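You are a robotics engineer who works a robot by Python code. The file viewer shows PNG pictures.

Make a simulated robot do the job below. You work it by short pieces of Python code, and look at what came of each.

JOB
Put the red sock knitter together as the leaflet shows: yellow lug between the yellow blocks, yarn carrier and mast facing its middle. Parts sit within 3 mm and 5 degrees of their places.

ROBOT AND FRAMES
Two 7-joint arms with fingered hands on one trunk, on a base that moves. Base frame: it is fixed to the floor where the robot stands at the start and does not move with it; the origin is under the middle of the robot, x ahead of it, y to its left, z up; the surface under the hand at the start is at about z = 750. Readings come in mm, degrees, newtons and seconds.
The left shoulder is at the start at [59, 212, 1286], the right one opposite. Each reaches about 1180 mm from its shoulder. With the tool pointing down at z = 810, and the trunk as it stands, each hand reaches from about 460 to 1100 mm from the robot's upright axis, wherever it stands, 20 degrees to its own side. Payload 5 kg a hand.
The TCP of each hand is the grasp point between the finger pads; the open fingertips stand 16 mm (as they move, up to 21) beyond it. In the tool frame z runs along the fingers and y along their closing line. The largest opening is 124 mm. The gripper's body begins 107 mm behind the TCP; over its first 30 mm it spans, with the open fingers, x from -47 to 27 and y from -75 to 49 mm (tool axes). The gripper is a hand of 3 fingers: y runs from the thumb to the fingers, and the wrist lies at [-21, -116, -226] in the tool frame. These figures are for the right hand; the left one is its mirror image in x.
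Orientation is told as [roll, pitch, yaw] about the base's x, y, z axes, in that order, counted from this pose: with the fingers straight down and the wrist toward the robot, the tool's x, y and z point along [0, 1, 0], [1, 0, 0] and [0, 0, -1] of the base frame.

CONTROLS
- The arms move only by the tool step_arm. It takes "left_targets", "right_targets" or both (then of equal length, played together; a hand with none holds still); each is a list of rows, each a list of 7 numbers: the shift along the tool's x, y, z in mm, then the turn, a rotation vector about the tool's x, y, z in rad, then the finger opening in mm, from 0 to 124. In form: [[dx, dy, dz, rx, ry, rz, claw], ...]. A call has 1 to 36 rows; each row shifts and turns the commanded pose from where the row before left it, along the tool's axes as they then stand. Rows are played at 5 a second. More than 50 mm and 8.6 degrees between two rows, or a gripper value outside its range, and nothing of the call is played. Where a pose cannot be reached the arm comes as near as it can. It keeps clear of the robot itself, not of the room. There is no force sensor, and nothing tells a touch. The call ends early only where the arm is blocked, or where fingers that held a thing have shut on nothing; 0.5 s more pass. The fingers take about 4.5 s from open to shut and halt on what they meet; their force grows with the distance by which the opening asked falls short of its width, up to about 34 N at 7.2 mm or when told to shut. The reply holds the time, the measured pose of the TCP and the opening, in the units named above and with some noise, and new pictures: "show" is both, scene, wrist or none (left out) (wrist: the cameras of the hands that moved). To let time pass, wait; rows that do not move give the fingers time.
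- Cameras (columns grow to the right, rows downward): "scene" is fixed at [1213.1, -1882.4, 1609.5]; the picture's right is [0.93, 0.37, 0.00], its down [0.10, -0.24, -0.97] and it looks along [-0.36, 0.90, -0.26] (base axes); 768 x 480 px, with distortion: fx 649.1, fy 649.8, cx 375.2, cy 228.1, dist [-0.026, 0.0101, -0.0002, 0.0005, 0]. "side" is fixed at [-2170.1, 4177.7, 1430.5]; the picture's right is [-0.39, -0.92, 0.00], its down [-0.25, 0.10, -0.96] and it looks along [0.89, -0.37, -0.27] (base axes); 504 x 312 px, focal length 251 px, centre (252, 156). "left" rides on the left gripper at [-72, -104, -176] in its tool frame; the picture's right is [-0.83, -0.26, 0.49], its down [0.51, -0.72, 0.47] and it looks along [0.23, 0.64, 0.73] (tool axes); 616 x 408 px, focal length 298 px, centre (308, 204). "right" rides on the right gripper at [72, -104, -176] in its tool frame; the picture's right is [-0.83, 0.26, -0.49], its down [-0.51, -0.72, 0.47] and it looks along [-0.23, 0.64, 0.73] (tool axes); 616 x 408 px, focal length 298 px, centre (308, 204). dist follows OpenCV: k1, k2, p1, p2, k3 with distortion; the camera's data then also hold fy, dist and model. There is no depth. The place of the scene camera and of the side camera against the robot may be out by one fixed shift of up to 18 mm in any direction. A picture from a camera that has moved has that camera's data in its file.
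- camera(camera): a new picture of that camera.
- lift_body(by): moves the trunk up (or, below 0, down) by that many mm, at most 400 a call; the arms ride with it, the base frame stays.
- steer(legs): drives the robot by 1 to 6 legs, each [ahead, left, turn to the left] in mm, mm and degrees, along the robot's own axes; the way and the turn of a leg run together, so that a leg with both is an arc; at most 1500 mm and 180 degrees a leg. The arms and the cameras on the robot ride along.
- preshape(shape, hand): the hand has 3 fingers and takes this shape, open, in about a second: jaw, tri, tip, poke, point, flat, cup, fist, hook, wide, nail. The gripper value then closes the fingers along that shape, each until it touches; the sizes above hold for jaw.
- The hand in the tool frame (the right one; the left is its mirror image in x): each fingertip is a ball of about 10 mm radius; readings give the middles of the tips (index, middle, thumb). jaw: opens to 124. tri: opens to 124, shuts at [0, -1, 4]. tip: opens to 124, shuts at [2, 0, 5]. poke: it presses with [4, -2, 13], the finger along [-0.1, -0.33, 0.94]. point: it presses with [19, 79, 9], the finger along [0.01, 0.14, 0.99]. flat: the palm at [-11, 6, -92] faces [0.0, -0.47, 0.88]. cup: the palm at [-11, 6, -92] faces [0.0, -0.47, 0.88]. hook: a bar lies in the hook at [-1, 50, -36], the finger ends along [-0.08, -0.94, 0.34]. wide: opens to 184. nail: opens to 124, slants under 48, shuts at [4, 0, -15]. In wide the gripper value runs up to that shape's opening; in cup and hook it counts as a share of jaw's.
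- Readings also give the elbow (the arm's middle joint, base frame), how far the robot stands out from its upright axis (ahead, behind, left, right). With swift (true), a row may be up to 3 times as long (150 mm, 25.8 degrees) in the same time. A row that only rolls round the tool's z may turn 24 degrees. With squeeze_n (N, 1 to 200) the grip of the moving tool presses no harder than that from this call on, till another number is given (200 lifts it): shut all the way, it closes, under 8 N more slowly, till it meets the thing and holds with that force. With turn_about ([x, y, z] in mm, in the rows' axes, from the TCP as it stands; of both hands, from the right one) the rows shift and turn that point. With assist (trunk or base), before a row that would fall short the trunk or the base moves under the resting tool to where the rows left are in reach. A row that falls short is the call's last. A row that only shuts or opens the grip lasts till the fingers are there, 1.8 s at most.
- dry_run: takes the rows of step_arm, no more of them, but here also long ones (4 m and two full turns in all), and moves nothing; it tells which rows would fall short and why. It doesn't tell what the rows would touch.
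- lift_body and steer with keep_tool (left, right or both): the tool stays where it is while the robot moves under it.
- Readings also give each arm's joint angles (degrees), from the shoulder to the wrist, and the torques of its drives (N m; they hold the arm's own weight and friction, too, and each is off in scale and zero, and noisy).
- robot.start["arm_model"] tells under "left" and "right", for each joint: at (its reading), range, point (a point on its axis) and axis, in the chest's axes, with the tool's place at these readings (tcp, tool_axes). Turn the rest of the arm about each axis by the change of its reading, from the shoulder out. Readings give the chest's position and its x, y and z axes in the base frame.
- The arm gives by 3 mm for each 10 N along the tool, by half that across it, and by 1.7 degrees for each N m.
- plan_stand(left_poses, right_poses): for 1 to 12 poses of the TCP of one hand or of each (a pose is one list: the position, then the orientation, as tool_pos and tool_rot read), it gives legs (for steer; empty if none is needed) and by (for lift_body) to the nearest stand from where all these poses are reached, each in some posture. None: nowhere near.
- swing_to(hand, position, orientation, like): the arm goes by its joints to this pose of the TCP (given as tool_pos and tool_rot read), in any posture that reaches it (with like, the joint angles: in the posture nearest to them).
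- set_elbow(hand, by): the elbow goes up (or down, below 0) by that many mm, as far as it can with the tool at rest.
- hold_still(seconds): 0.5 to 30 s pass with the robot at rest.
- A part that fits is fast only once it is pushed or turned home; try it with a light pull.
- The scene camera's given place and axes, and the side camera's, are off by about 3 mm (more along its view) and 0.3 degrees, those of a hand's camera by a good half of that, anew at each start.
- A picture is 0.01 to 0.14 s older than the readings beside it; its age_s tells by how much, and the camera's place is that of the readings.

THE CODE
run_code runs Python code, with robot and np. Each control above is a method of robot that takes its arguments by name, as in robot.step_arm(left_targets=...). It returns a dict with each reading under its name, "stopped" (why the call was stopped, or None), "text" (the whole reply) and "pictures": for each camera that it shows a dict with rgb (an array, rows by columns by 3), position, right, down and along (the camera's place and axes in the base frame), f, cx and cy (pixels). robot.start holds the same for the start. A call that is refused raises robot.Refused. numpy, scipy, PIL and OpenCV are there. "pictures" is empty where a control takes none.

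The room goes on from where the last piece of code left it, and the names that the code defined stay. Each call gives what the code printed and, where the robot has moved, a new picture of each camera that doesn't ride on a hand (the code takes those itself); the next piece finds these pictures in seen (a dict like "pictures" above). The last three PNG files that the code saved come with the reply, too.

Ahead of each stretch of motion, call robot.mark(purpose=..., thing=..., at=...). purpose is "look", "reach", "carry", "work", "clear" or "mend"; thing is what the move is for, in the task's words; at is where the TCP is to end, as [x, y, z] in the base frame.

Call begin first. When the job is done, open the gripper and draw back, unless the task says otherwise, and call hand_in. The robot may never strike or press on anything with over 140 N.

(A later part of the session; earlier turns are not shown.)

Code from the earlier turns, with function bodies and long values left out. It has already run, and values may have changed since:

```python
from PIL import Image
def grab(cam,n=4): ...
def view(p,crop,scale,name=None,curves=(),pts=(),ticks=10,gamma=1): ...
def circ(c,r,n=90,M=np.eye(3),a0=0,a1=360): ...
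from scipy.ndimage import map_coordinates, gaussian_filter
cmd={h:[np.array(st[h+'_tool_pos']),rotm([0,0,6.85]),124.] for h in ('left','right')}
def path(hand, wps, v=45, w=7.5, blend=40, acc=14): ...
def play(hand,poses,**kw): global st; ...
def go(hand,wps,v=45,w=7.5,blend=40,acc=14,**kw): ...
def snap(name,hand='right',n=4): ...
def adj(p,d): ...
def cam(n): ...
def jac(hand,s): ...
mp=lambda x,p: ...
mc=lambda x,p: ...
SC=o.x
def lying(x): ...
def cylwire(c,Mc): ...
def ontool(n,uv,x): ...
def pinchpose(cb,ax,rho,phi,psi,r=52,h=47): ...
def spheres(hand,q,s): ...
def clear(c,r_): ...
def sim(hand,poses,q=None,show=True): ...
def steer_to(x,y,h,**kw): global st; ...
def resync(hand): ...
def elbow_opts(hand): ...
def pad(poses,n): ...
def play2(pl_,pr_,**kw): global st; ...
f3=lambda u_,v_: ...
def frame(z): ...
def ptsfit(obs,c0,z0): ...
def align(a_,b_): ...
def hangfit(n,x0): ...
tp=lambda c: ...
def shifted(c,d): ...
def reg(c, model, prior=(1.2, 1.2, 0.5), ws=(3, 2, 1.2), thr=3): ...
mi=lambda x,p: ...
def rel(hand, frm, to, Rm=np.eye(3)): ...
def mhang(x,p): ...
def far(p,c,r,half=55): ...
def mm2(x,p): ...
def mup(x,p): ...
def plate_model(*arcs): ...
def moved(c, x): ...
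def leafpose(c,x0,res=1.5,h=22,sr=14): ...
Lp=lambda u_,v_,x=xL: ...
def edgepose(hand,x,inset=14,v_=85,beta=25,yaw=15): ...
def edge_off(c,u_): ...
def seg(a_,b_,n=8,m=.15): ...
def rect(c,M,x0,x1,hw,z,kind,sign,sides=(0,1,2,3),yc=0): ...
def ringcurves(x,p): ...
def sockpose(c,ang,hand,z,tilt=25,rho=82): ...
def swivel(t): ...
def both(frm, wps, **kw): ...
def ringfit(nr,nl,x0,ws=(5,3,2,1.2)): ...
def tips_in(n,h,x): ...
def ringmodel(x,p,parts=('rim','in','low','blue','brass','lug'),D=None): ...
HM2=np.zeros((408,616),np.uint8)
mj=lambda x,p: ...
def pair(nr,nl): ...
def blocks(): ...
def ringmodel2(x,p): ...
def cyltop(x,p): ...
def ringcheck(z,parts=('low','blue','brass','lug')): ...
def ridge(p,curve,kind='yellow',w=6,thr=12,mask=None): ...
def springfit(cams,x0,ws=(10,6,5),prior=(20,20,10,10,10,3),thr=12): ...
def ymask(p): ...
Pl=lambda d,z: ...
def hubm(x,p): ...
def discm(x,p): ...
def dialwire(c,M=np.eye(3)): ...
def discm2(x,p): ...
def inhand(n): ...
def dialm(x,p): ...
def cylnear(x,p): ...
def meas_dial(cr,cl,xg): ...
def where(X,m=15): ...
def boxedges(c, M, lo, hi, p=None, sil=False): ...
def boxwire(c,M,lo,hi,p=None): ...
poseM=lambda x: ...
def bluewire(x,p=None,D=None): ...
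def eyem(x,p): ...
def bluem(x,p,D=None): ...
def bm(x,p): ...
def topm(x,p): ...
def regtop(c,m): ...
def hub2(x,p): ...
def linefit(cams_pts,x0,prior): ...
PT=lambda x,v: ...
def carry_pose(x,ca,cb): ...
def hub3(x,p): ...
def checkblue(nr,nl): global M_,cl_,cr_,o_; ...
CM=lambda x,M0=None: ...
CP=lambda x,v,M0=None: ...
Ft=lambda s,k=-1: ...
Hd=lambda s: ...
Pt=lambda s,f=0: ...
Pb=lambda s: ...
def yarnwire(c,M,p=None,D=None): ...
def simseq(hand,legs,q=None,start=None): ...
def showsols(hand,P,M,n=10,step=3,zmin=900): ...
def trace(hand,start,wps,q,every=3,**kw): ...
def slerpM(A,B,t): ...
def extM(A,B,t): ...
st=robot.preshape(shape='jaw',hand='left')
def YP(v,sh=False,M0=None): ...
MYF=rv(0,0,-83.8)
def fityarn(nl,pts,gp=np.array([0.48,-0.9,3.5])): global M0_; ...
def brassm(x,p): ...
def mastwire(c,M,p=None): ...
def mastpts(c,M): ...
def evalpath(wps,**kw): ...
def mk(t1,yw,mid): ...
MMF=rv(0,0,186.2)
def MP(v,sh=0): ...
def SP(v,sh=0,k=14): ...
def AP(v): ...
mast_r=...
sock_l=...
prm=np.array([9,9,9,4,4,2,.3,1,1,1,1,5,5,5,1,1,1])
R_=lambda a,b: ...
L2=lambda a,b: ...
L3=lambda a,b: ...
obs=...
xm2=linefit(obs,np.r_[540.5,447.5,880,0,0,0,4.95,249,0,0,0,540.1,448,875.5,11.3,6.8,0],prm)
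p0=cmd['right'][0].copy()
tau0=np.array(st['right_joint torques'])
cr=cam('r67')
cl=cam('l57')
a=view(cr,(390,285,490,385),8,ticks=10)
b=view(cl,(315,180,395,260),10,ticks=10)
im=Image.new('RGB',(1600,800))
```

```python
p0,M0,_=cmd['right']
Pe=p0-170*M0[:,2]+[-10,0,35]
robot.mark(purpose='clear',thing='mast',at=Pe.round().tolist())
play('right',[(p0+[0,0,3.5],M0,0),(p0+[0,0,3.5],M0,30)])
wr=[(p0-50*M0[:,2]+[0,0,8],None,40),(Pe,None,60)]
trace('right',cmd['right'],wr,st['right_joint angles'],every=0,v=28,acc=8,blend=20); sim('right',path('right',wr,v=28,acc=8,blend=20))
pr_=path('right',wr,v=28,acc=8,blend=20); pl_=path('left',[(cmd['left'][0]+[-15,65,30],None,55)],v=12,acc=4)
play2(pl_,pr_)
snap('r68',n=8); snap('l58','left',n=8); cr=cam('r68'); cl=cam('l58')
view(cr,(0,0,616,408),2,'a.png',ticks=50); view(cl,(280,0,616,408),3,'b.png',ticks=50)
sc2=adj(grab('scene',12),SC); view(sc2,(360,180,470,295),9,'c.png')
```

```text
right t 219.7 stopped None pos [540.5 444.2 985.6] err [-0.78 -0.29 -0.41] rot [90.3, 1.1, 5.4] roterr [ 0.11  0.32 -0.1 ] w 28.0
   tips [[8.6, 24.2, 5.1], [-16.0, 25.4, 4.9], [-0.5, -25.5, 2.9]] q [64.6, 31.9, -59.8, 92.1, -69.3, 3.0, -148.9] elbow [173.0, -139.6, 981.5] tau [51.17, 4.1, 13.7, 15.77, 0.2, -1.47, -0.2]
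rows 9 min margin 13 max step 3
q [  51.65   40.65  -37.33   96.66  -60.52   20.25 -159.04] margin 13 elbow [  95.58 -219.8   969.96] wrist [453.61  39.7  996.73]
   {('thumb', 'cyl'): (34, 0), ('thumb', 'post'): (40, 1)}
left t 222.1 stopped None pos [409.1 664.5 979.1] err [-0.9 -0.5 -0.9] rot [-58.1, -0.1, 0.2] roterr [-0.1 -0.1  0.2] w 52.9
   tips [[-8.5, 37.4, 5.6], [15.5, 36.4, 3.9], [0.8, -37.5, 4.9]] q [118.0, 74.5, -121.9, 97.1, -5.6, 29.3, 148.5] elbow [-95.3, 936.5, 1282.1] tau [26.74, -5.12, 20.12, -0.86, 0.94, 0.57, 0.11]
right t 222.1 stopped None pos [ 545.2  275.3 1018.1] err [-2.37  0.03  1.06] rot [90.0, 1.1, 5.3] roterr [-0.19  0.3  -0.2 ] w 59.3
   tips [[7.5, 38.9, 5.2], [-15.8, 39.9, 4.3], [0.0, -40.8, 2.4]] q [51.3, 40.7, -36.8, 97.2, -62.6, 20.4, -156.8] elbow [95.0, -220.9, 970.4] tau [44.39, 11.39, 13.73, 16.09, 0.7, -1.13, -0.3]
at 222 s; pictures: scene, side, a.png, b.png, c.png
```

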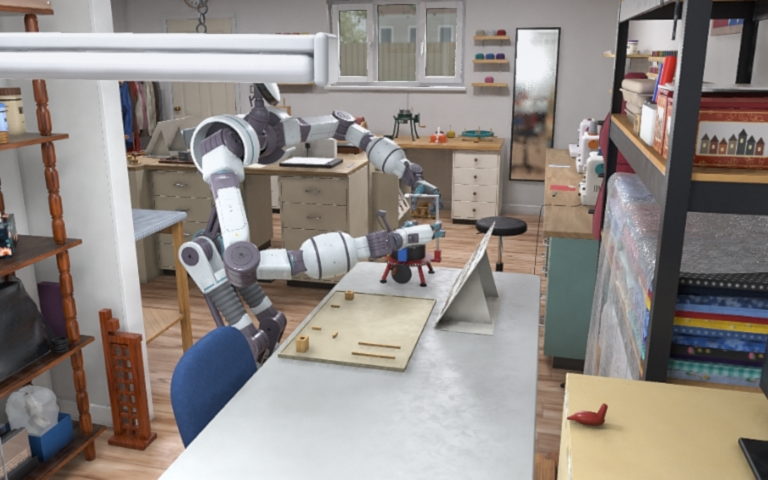

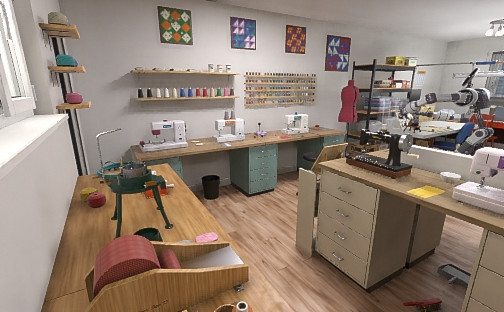

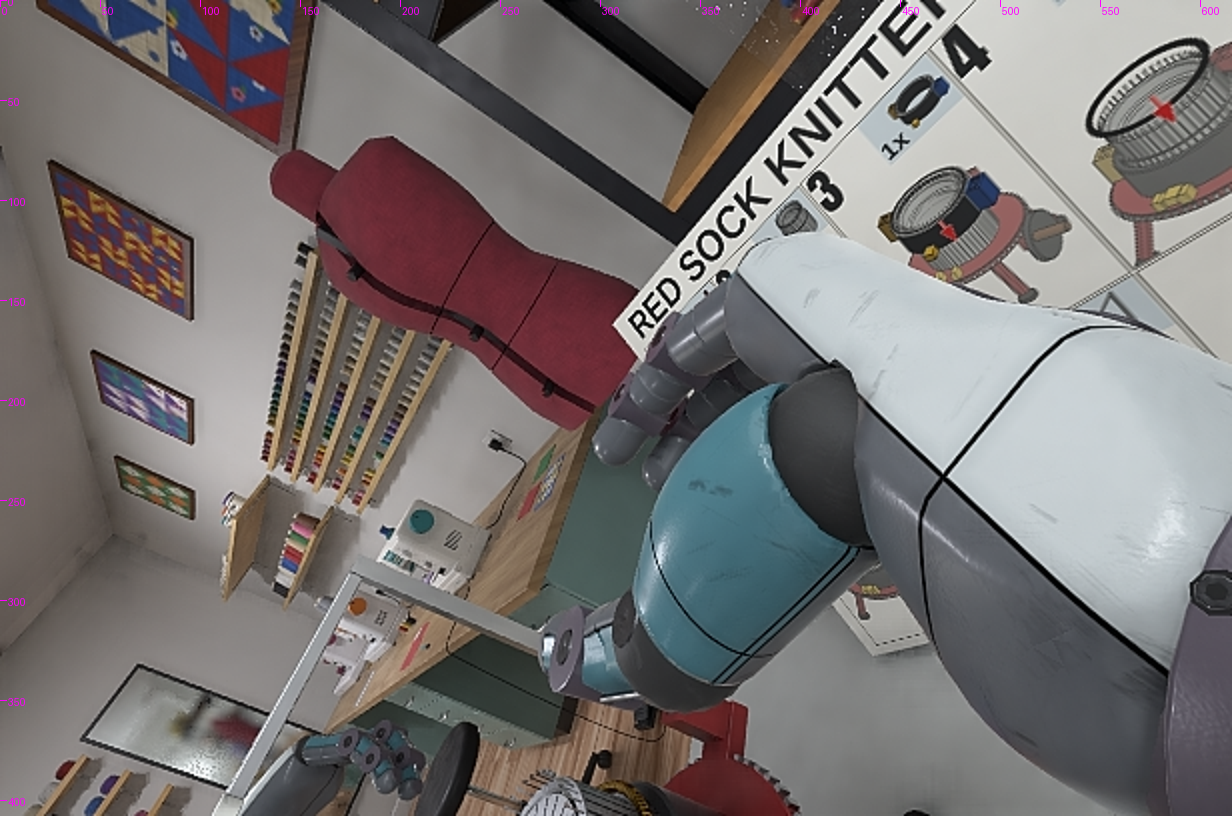

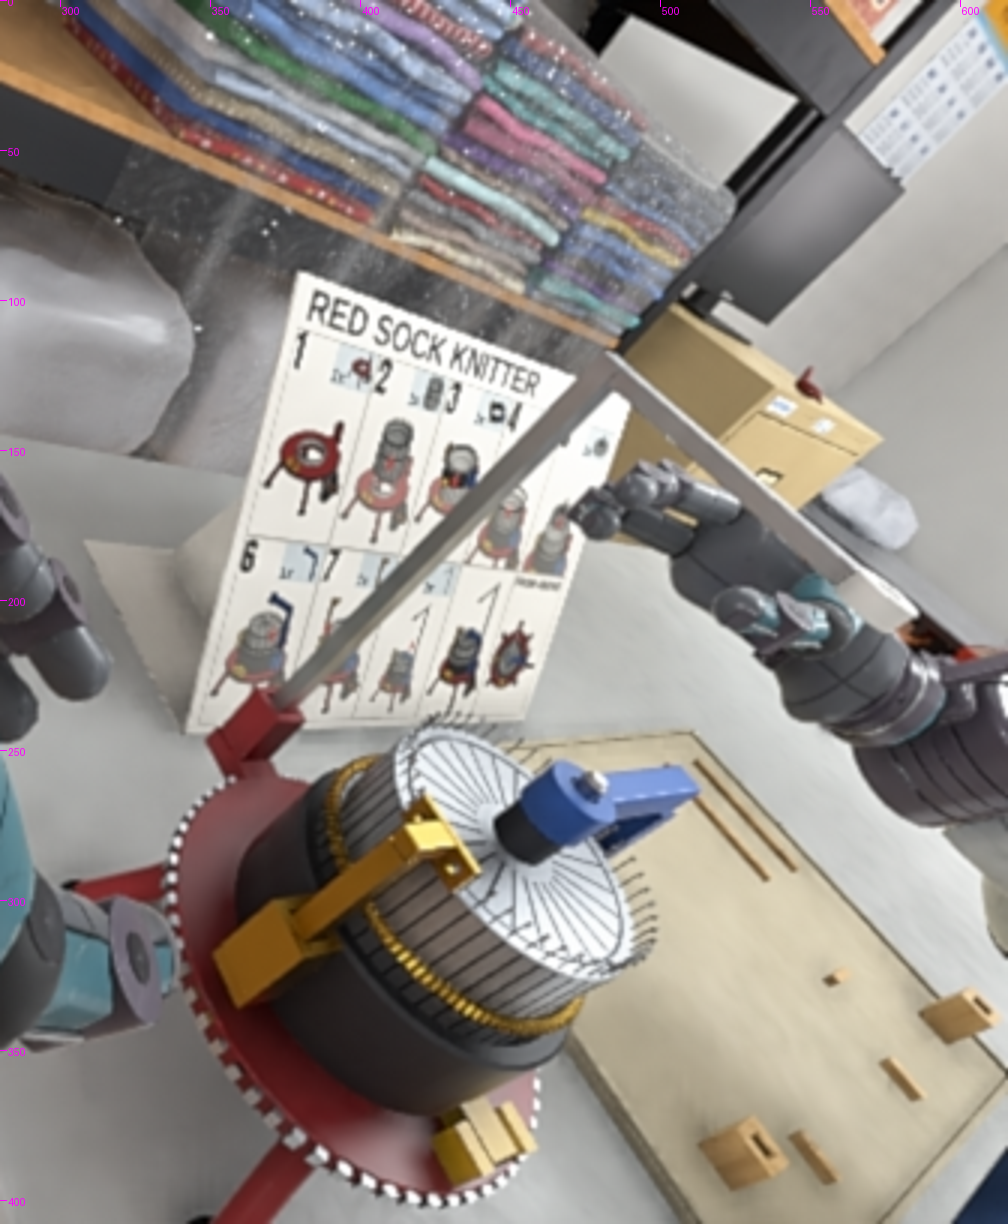

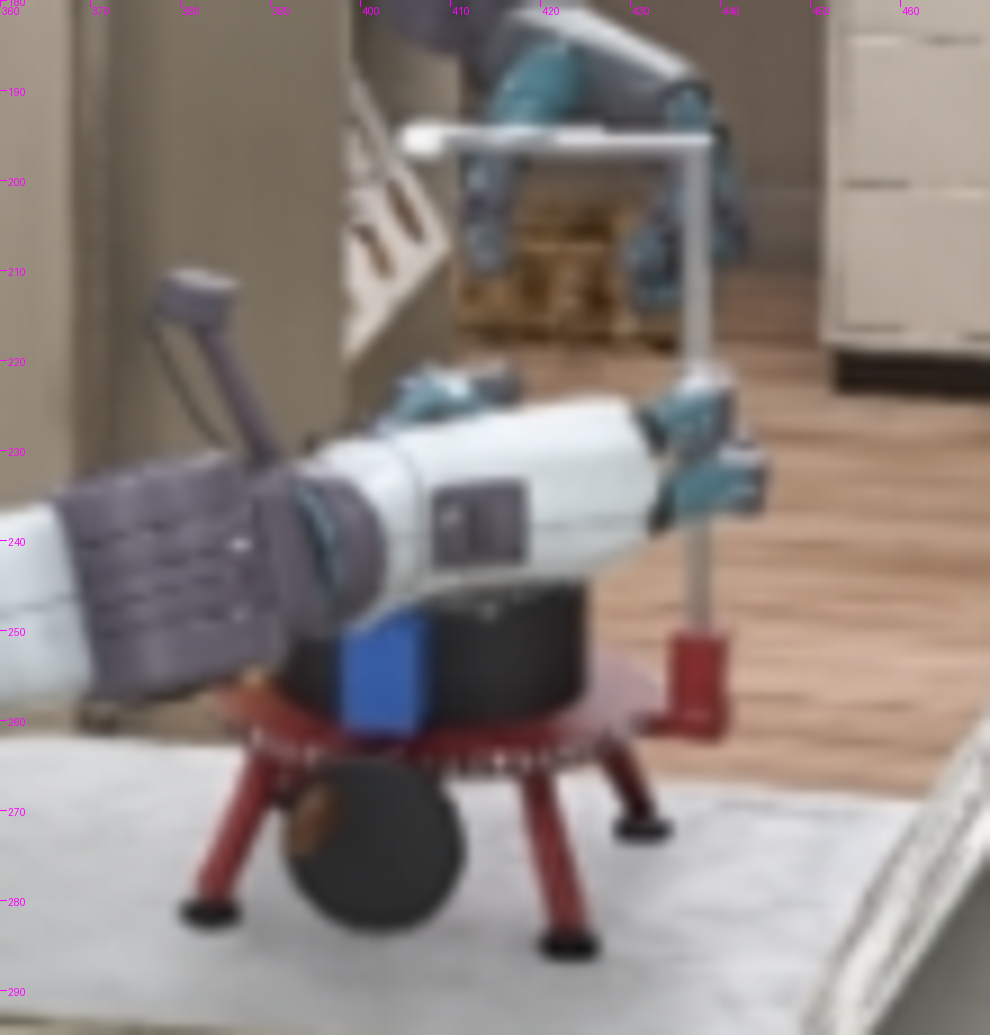

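```python
cl['mask']=HM2[:,::-1]
m=HM2[:,::-1].copy(); m[250:290,443:500]=1; m[262:300,405:442]=1
xt=np.array([422.3,435.2,936.1]); cl_=regtop(cl,m)
RSn=np.array([422.2,435.3,0])+118*np.array([np.cos(np.radians(6.2)),np.sin(np.radians(6.2)),0])
cv=mastwire(RSn+[0,0,840],MMF,cl_)+yarnwire(np.array([413.5,515.3,854]),MYF,cl_)+bluewire(np.r_[431.05,353.8,973,96.2,0,0],cl_)+[circ([422.2,435.3,903],61.3),circ([422.2,435.3,936],49.45)]
view(cl_,(330,105,600,408),4.3,'a.png',curves=cv,ticks=20)
a=view(cr,(160,265,210,315),12,ticks=5,curves=mastwire(RSn+[0,0,840],MMF,cr)); b=view(cl_,(460,100,510,150),12,ticks=5,curves=mastwire(RSn+[0,0,840],MMF,cl_)); im=Image.new('RGB',(1200,600)); im.paste(a,(0,0)); im.paste(b,(600,0)); im.save('b.png')
s0=robot.start['pictures']['scene']['rgb'].astype(float); s1=sc2['rgb'].astype(float)
d=np.abs(gaussian_filter(s1-s0,(1,1,0))).max(2); Image.fromarray(np.clip(d*5,0,255).astype(np.uint8)).resize((1152,720)).save('c.png')
```

```text
fit [423.53 433.93 936.11] +- [0.14 0.39 0.25]
    [(65, -0.0, 0.17)]
at 222 s; pictures: a.png, b.png, c.png
```

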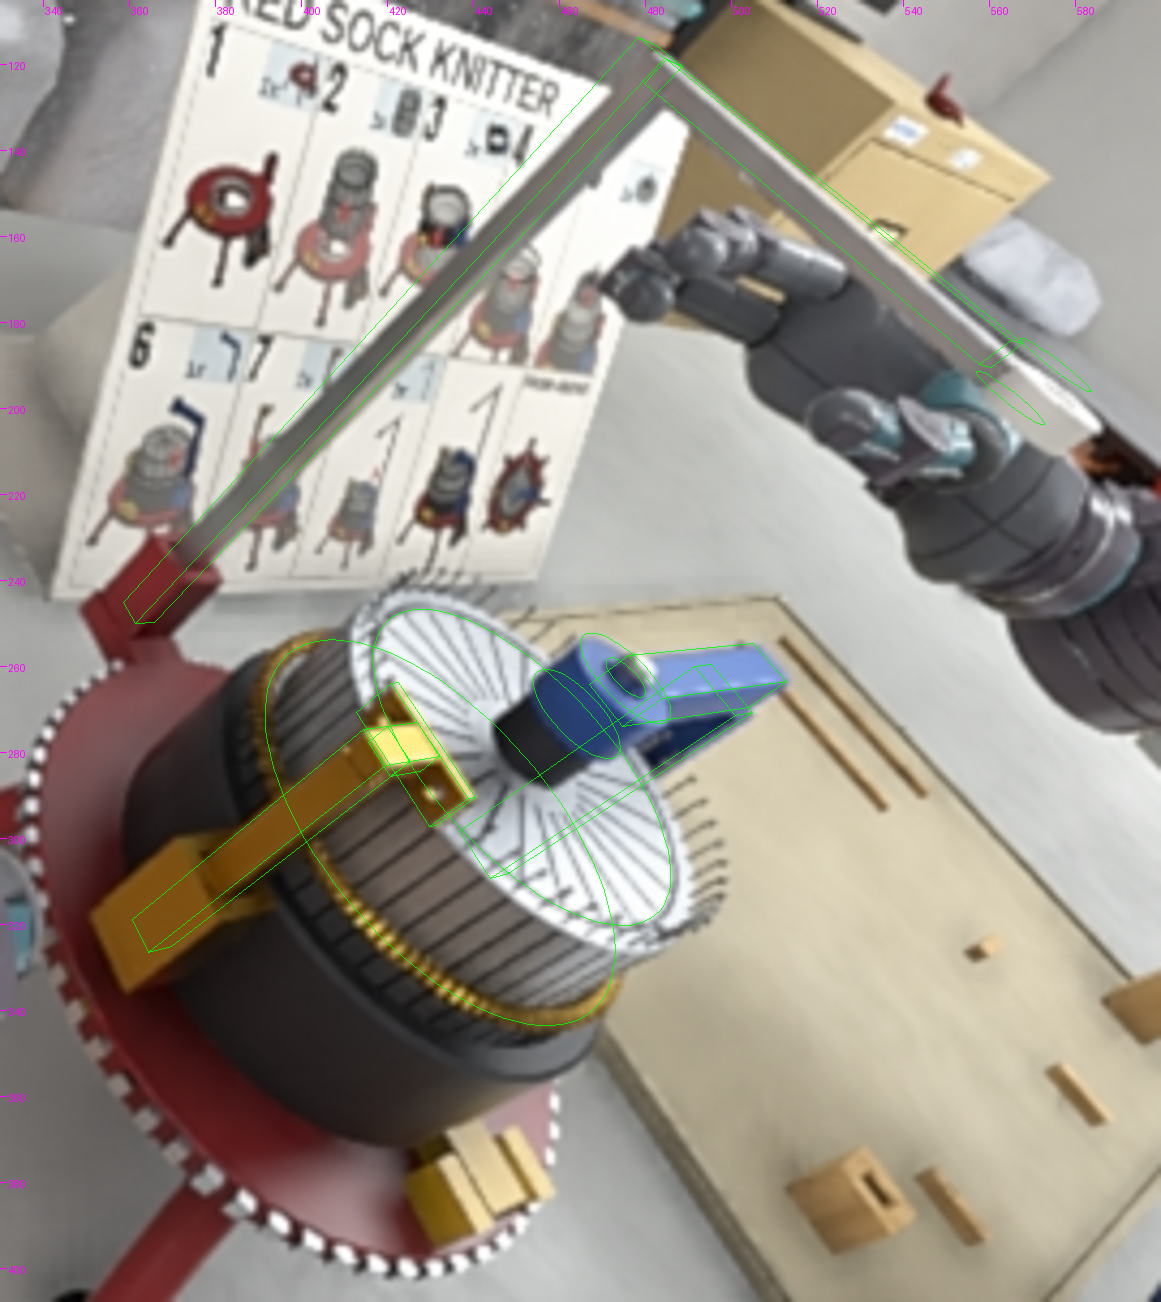

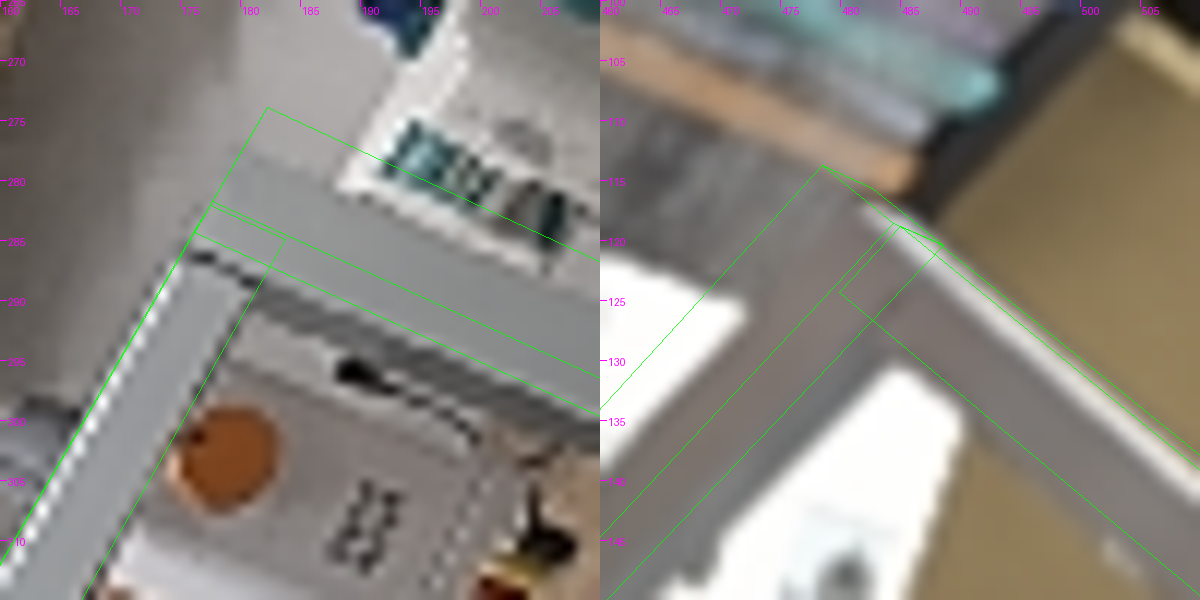

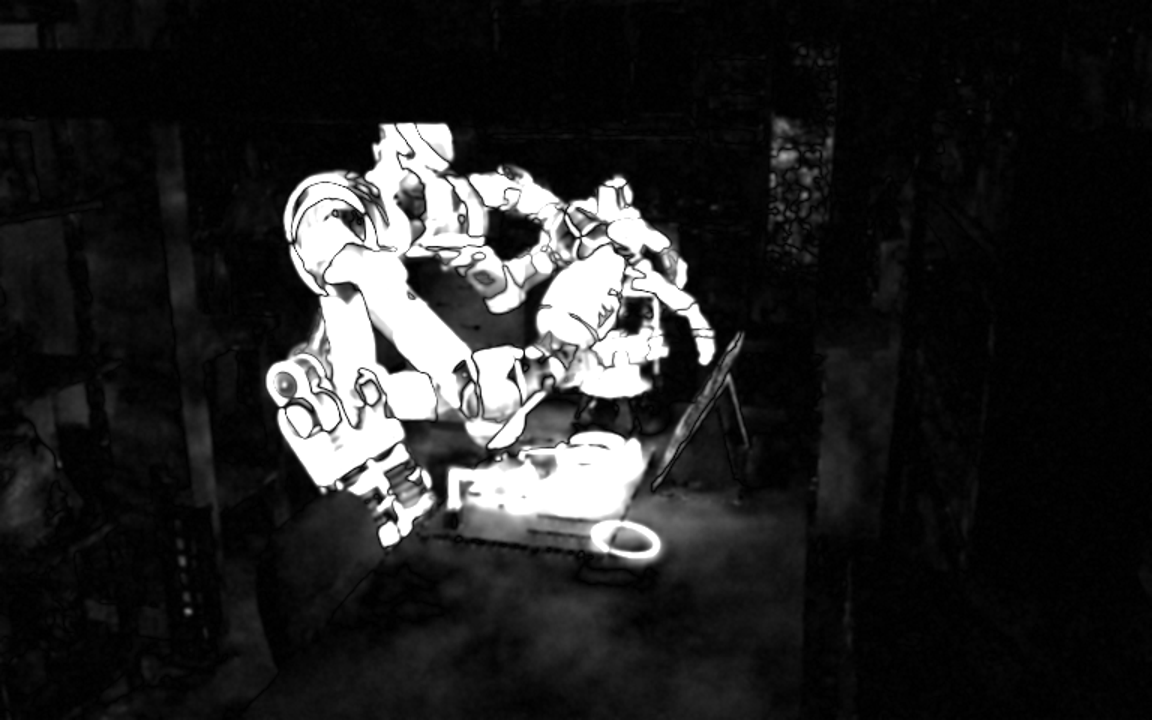

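Request:
hand_in()

```text
Handed in.
```

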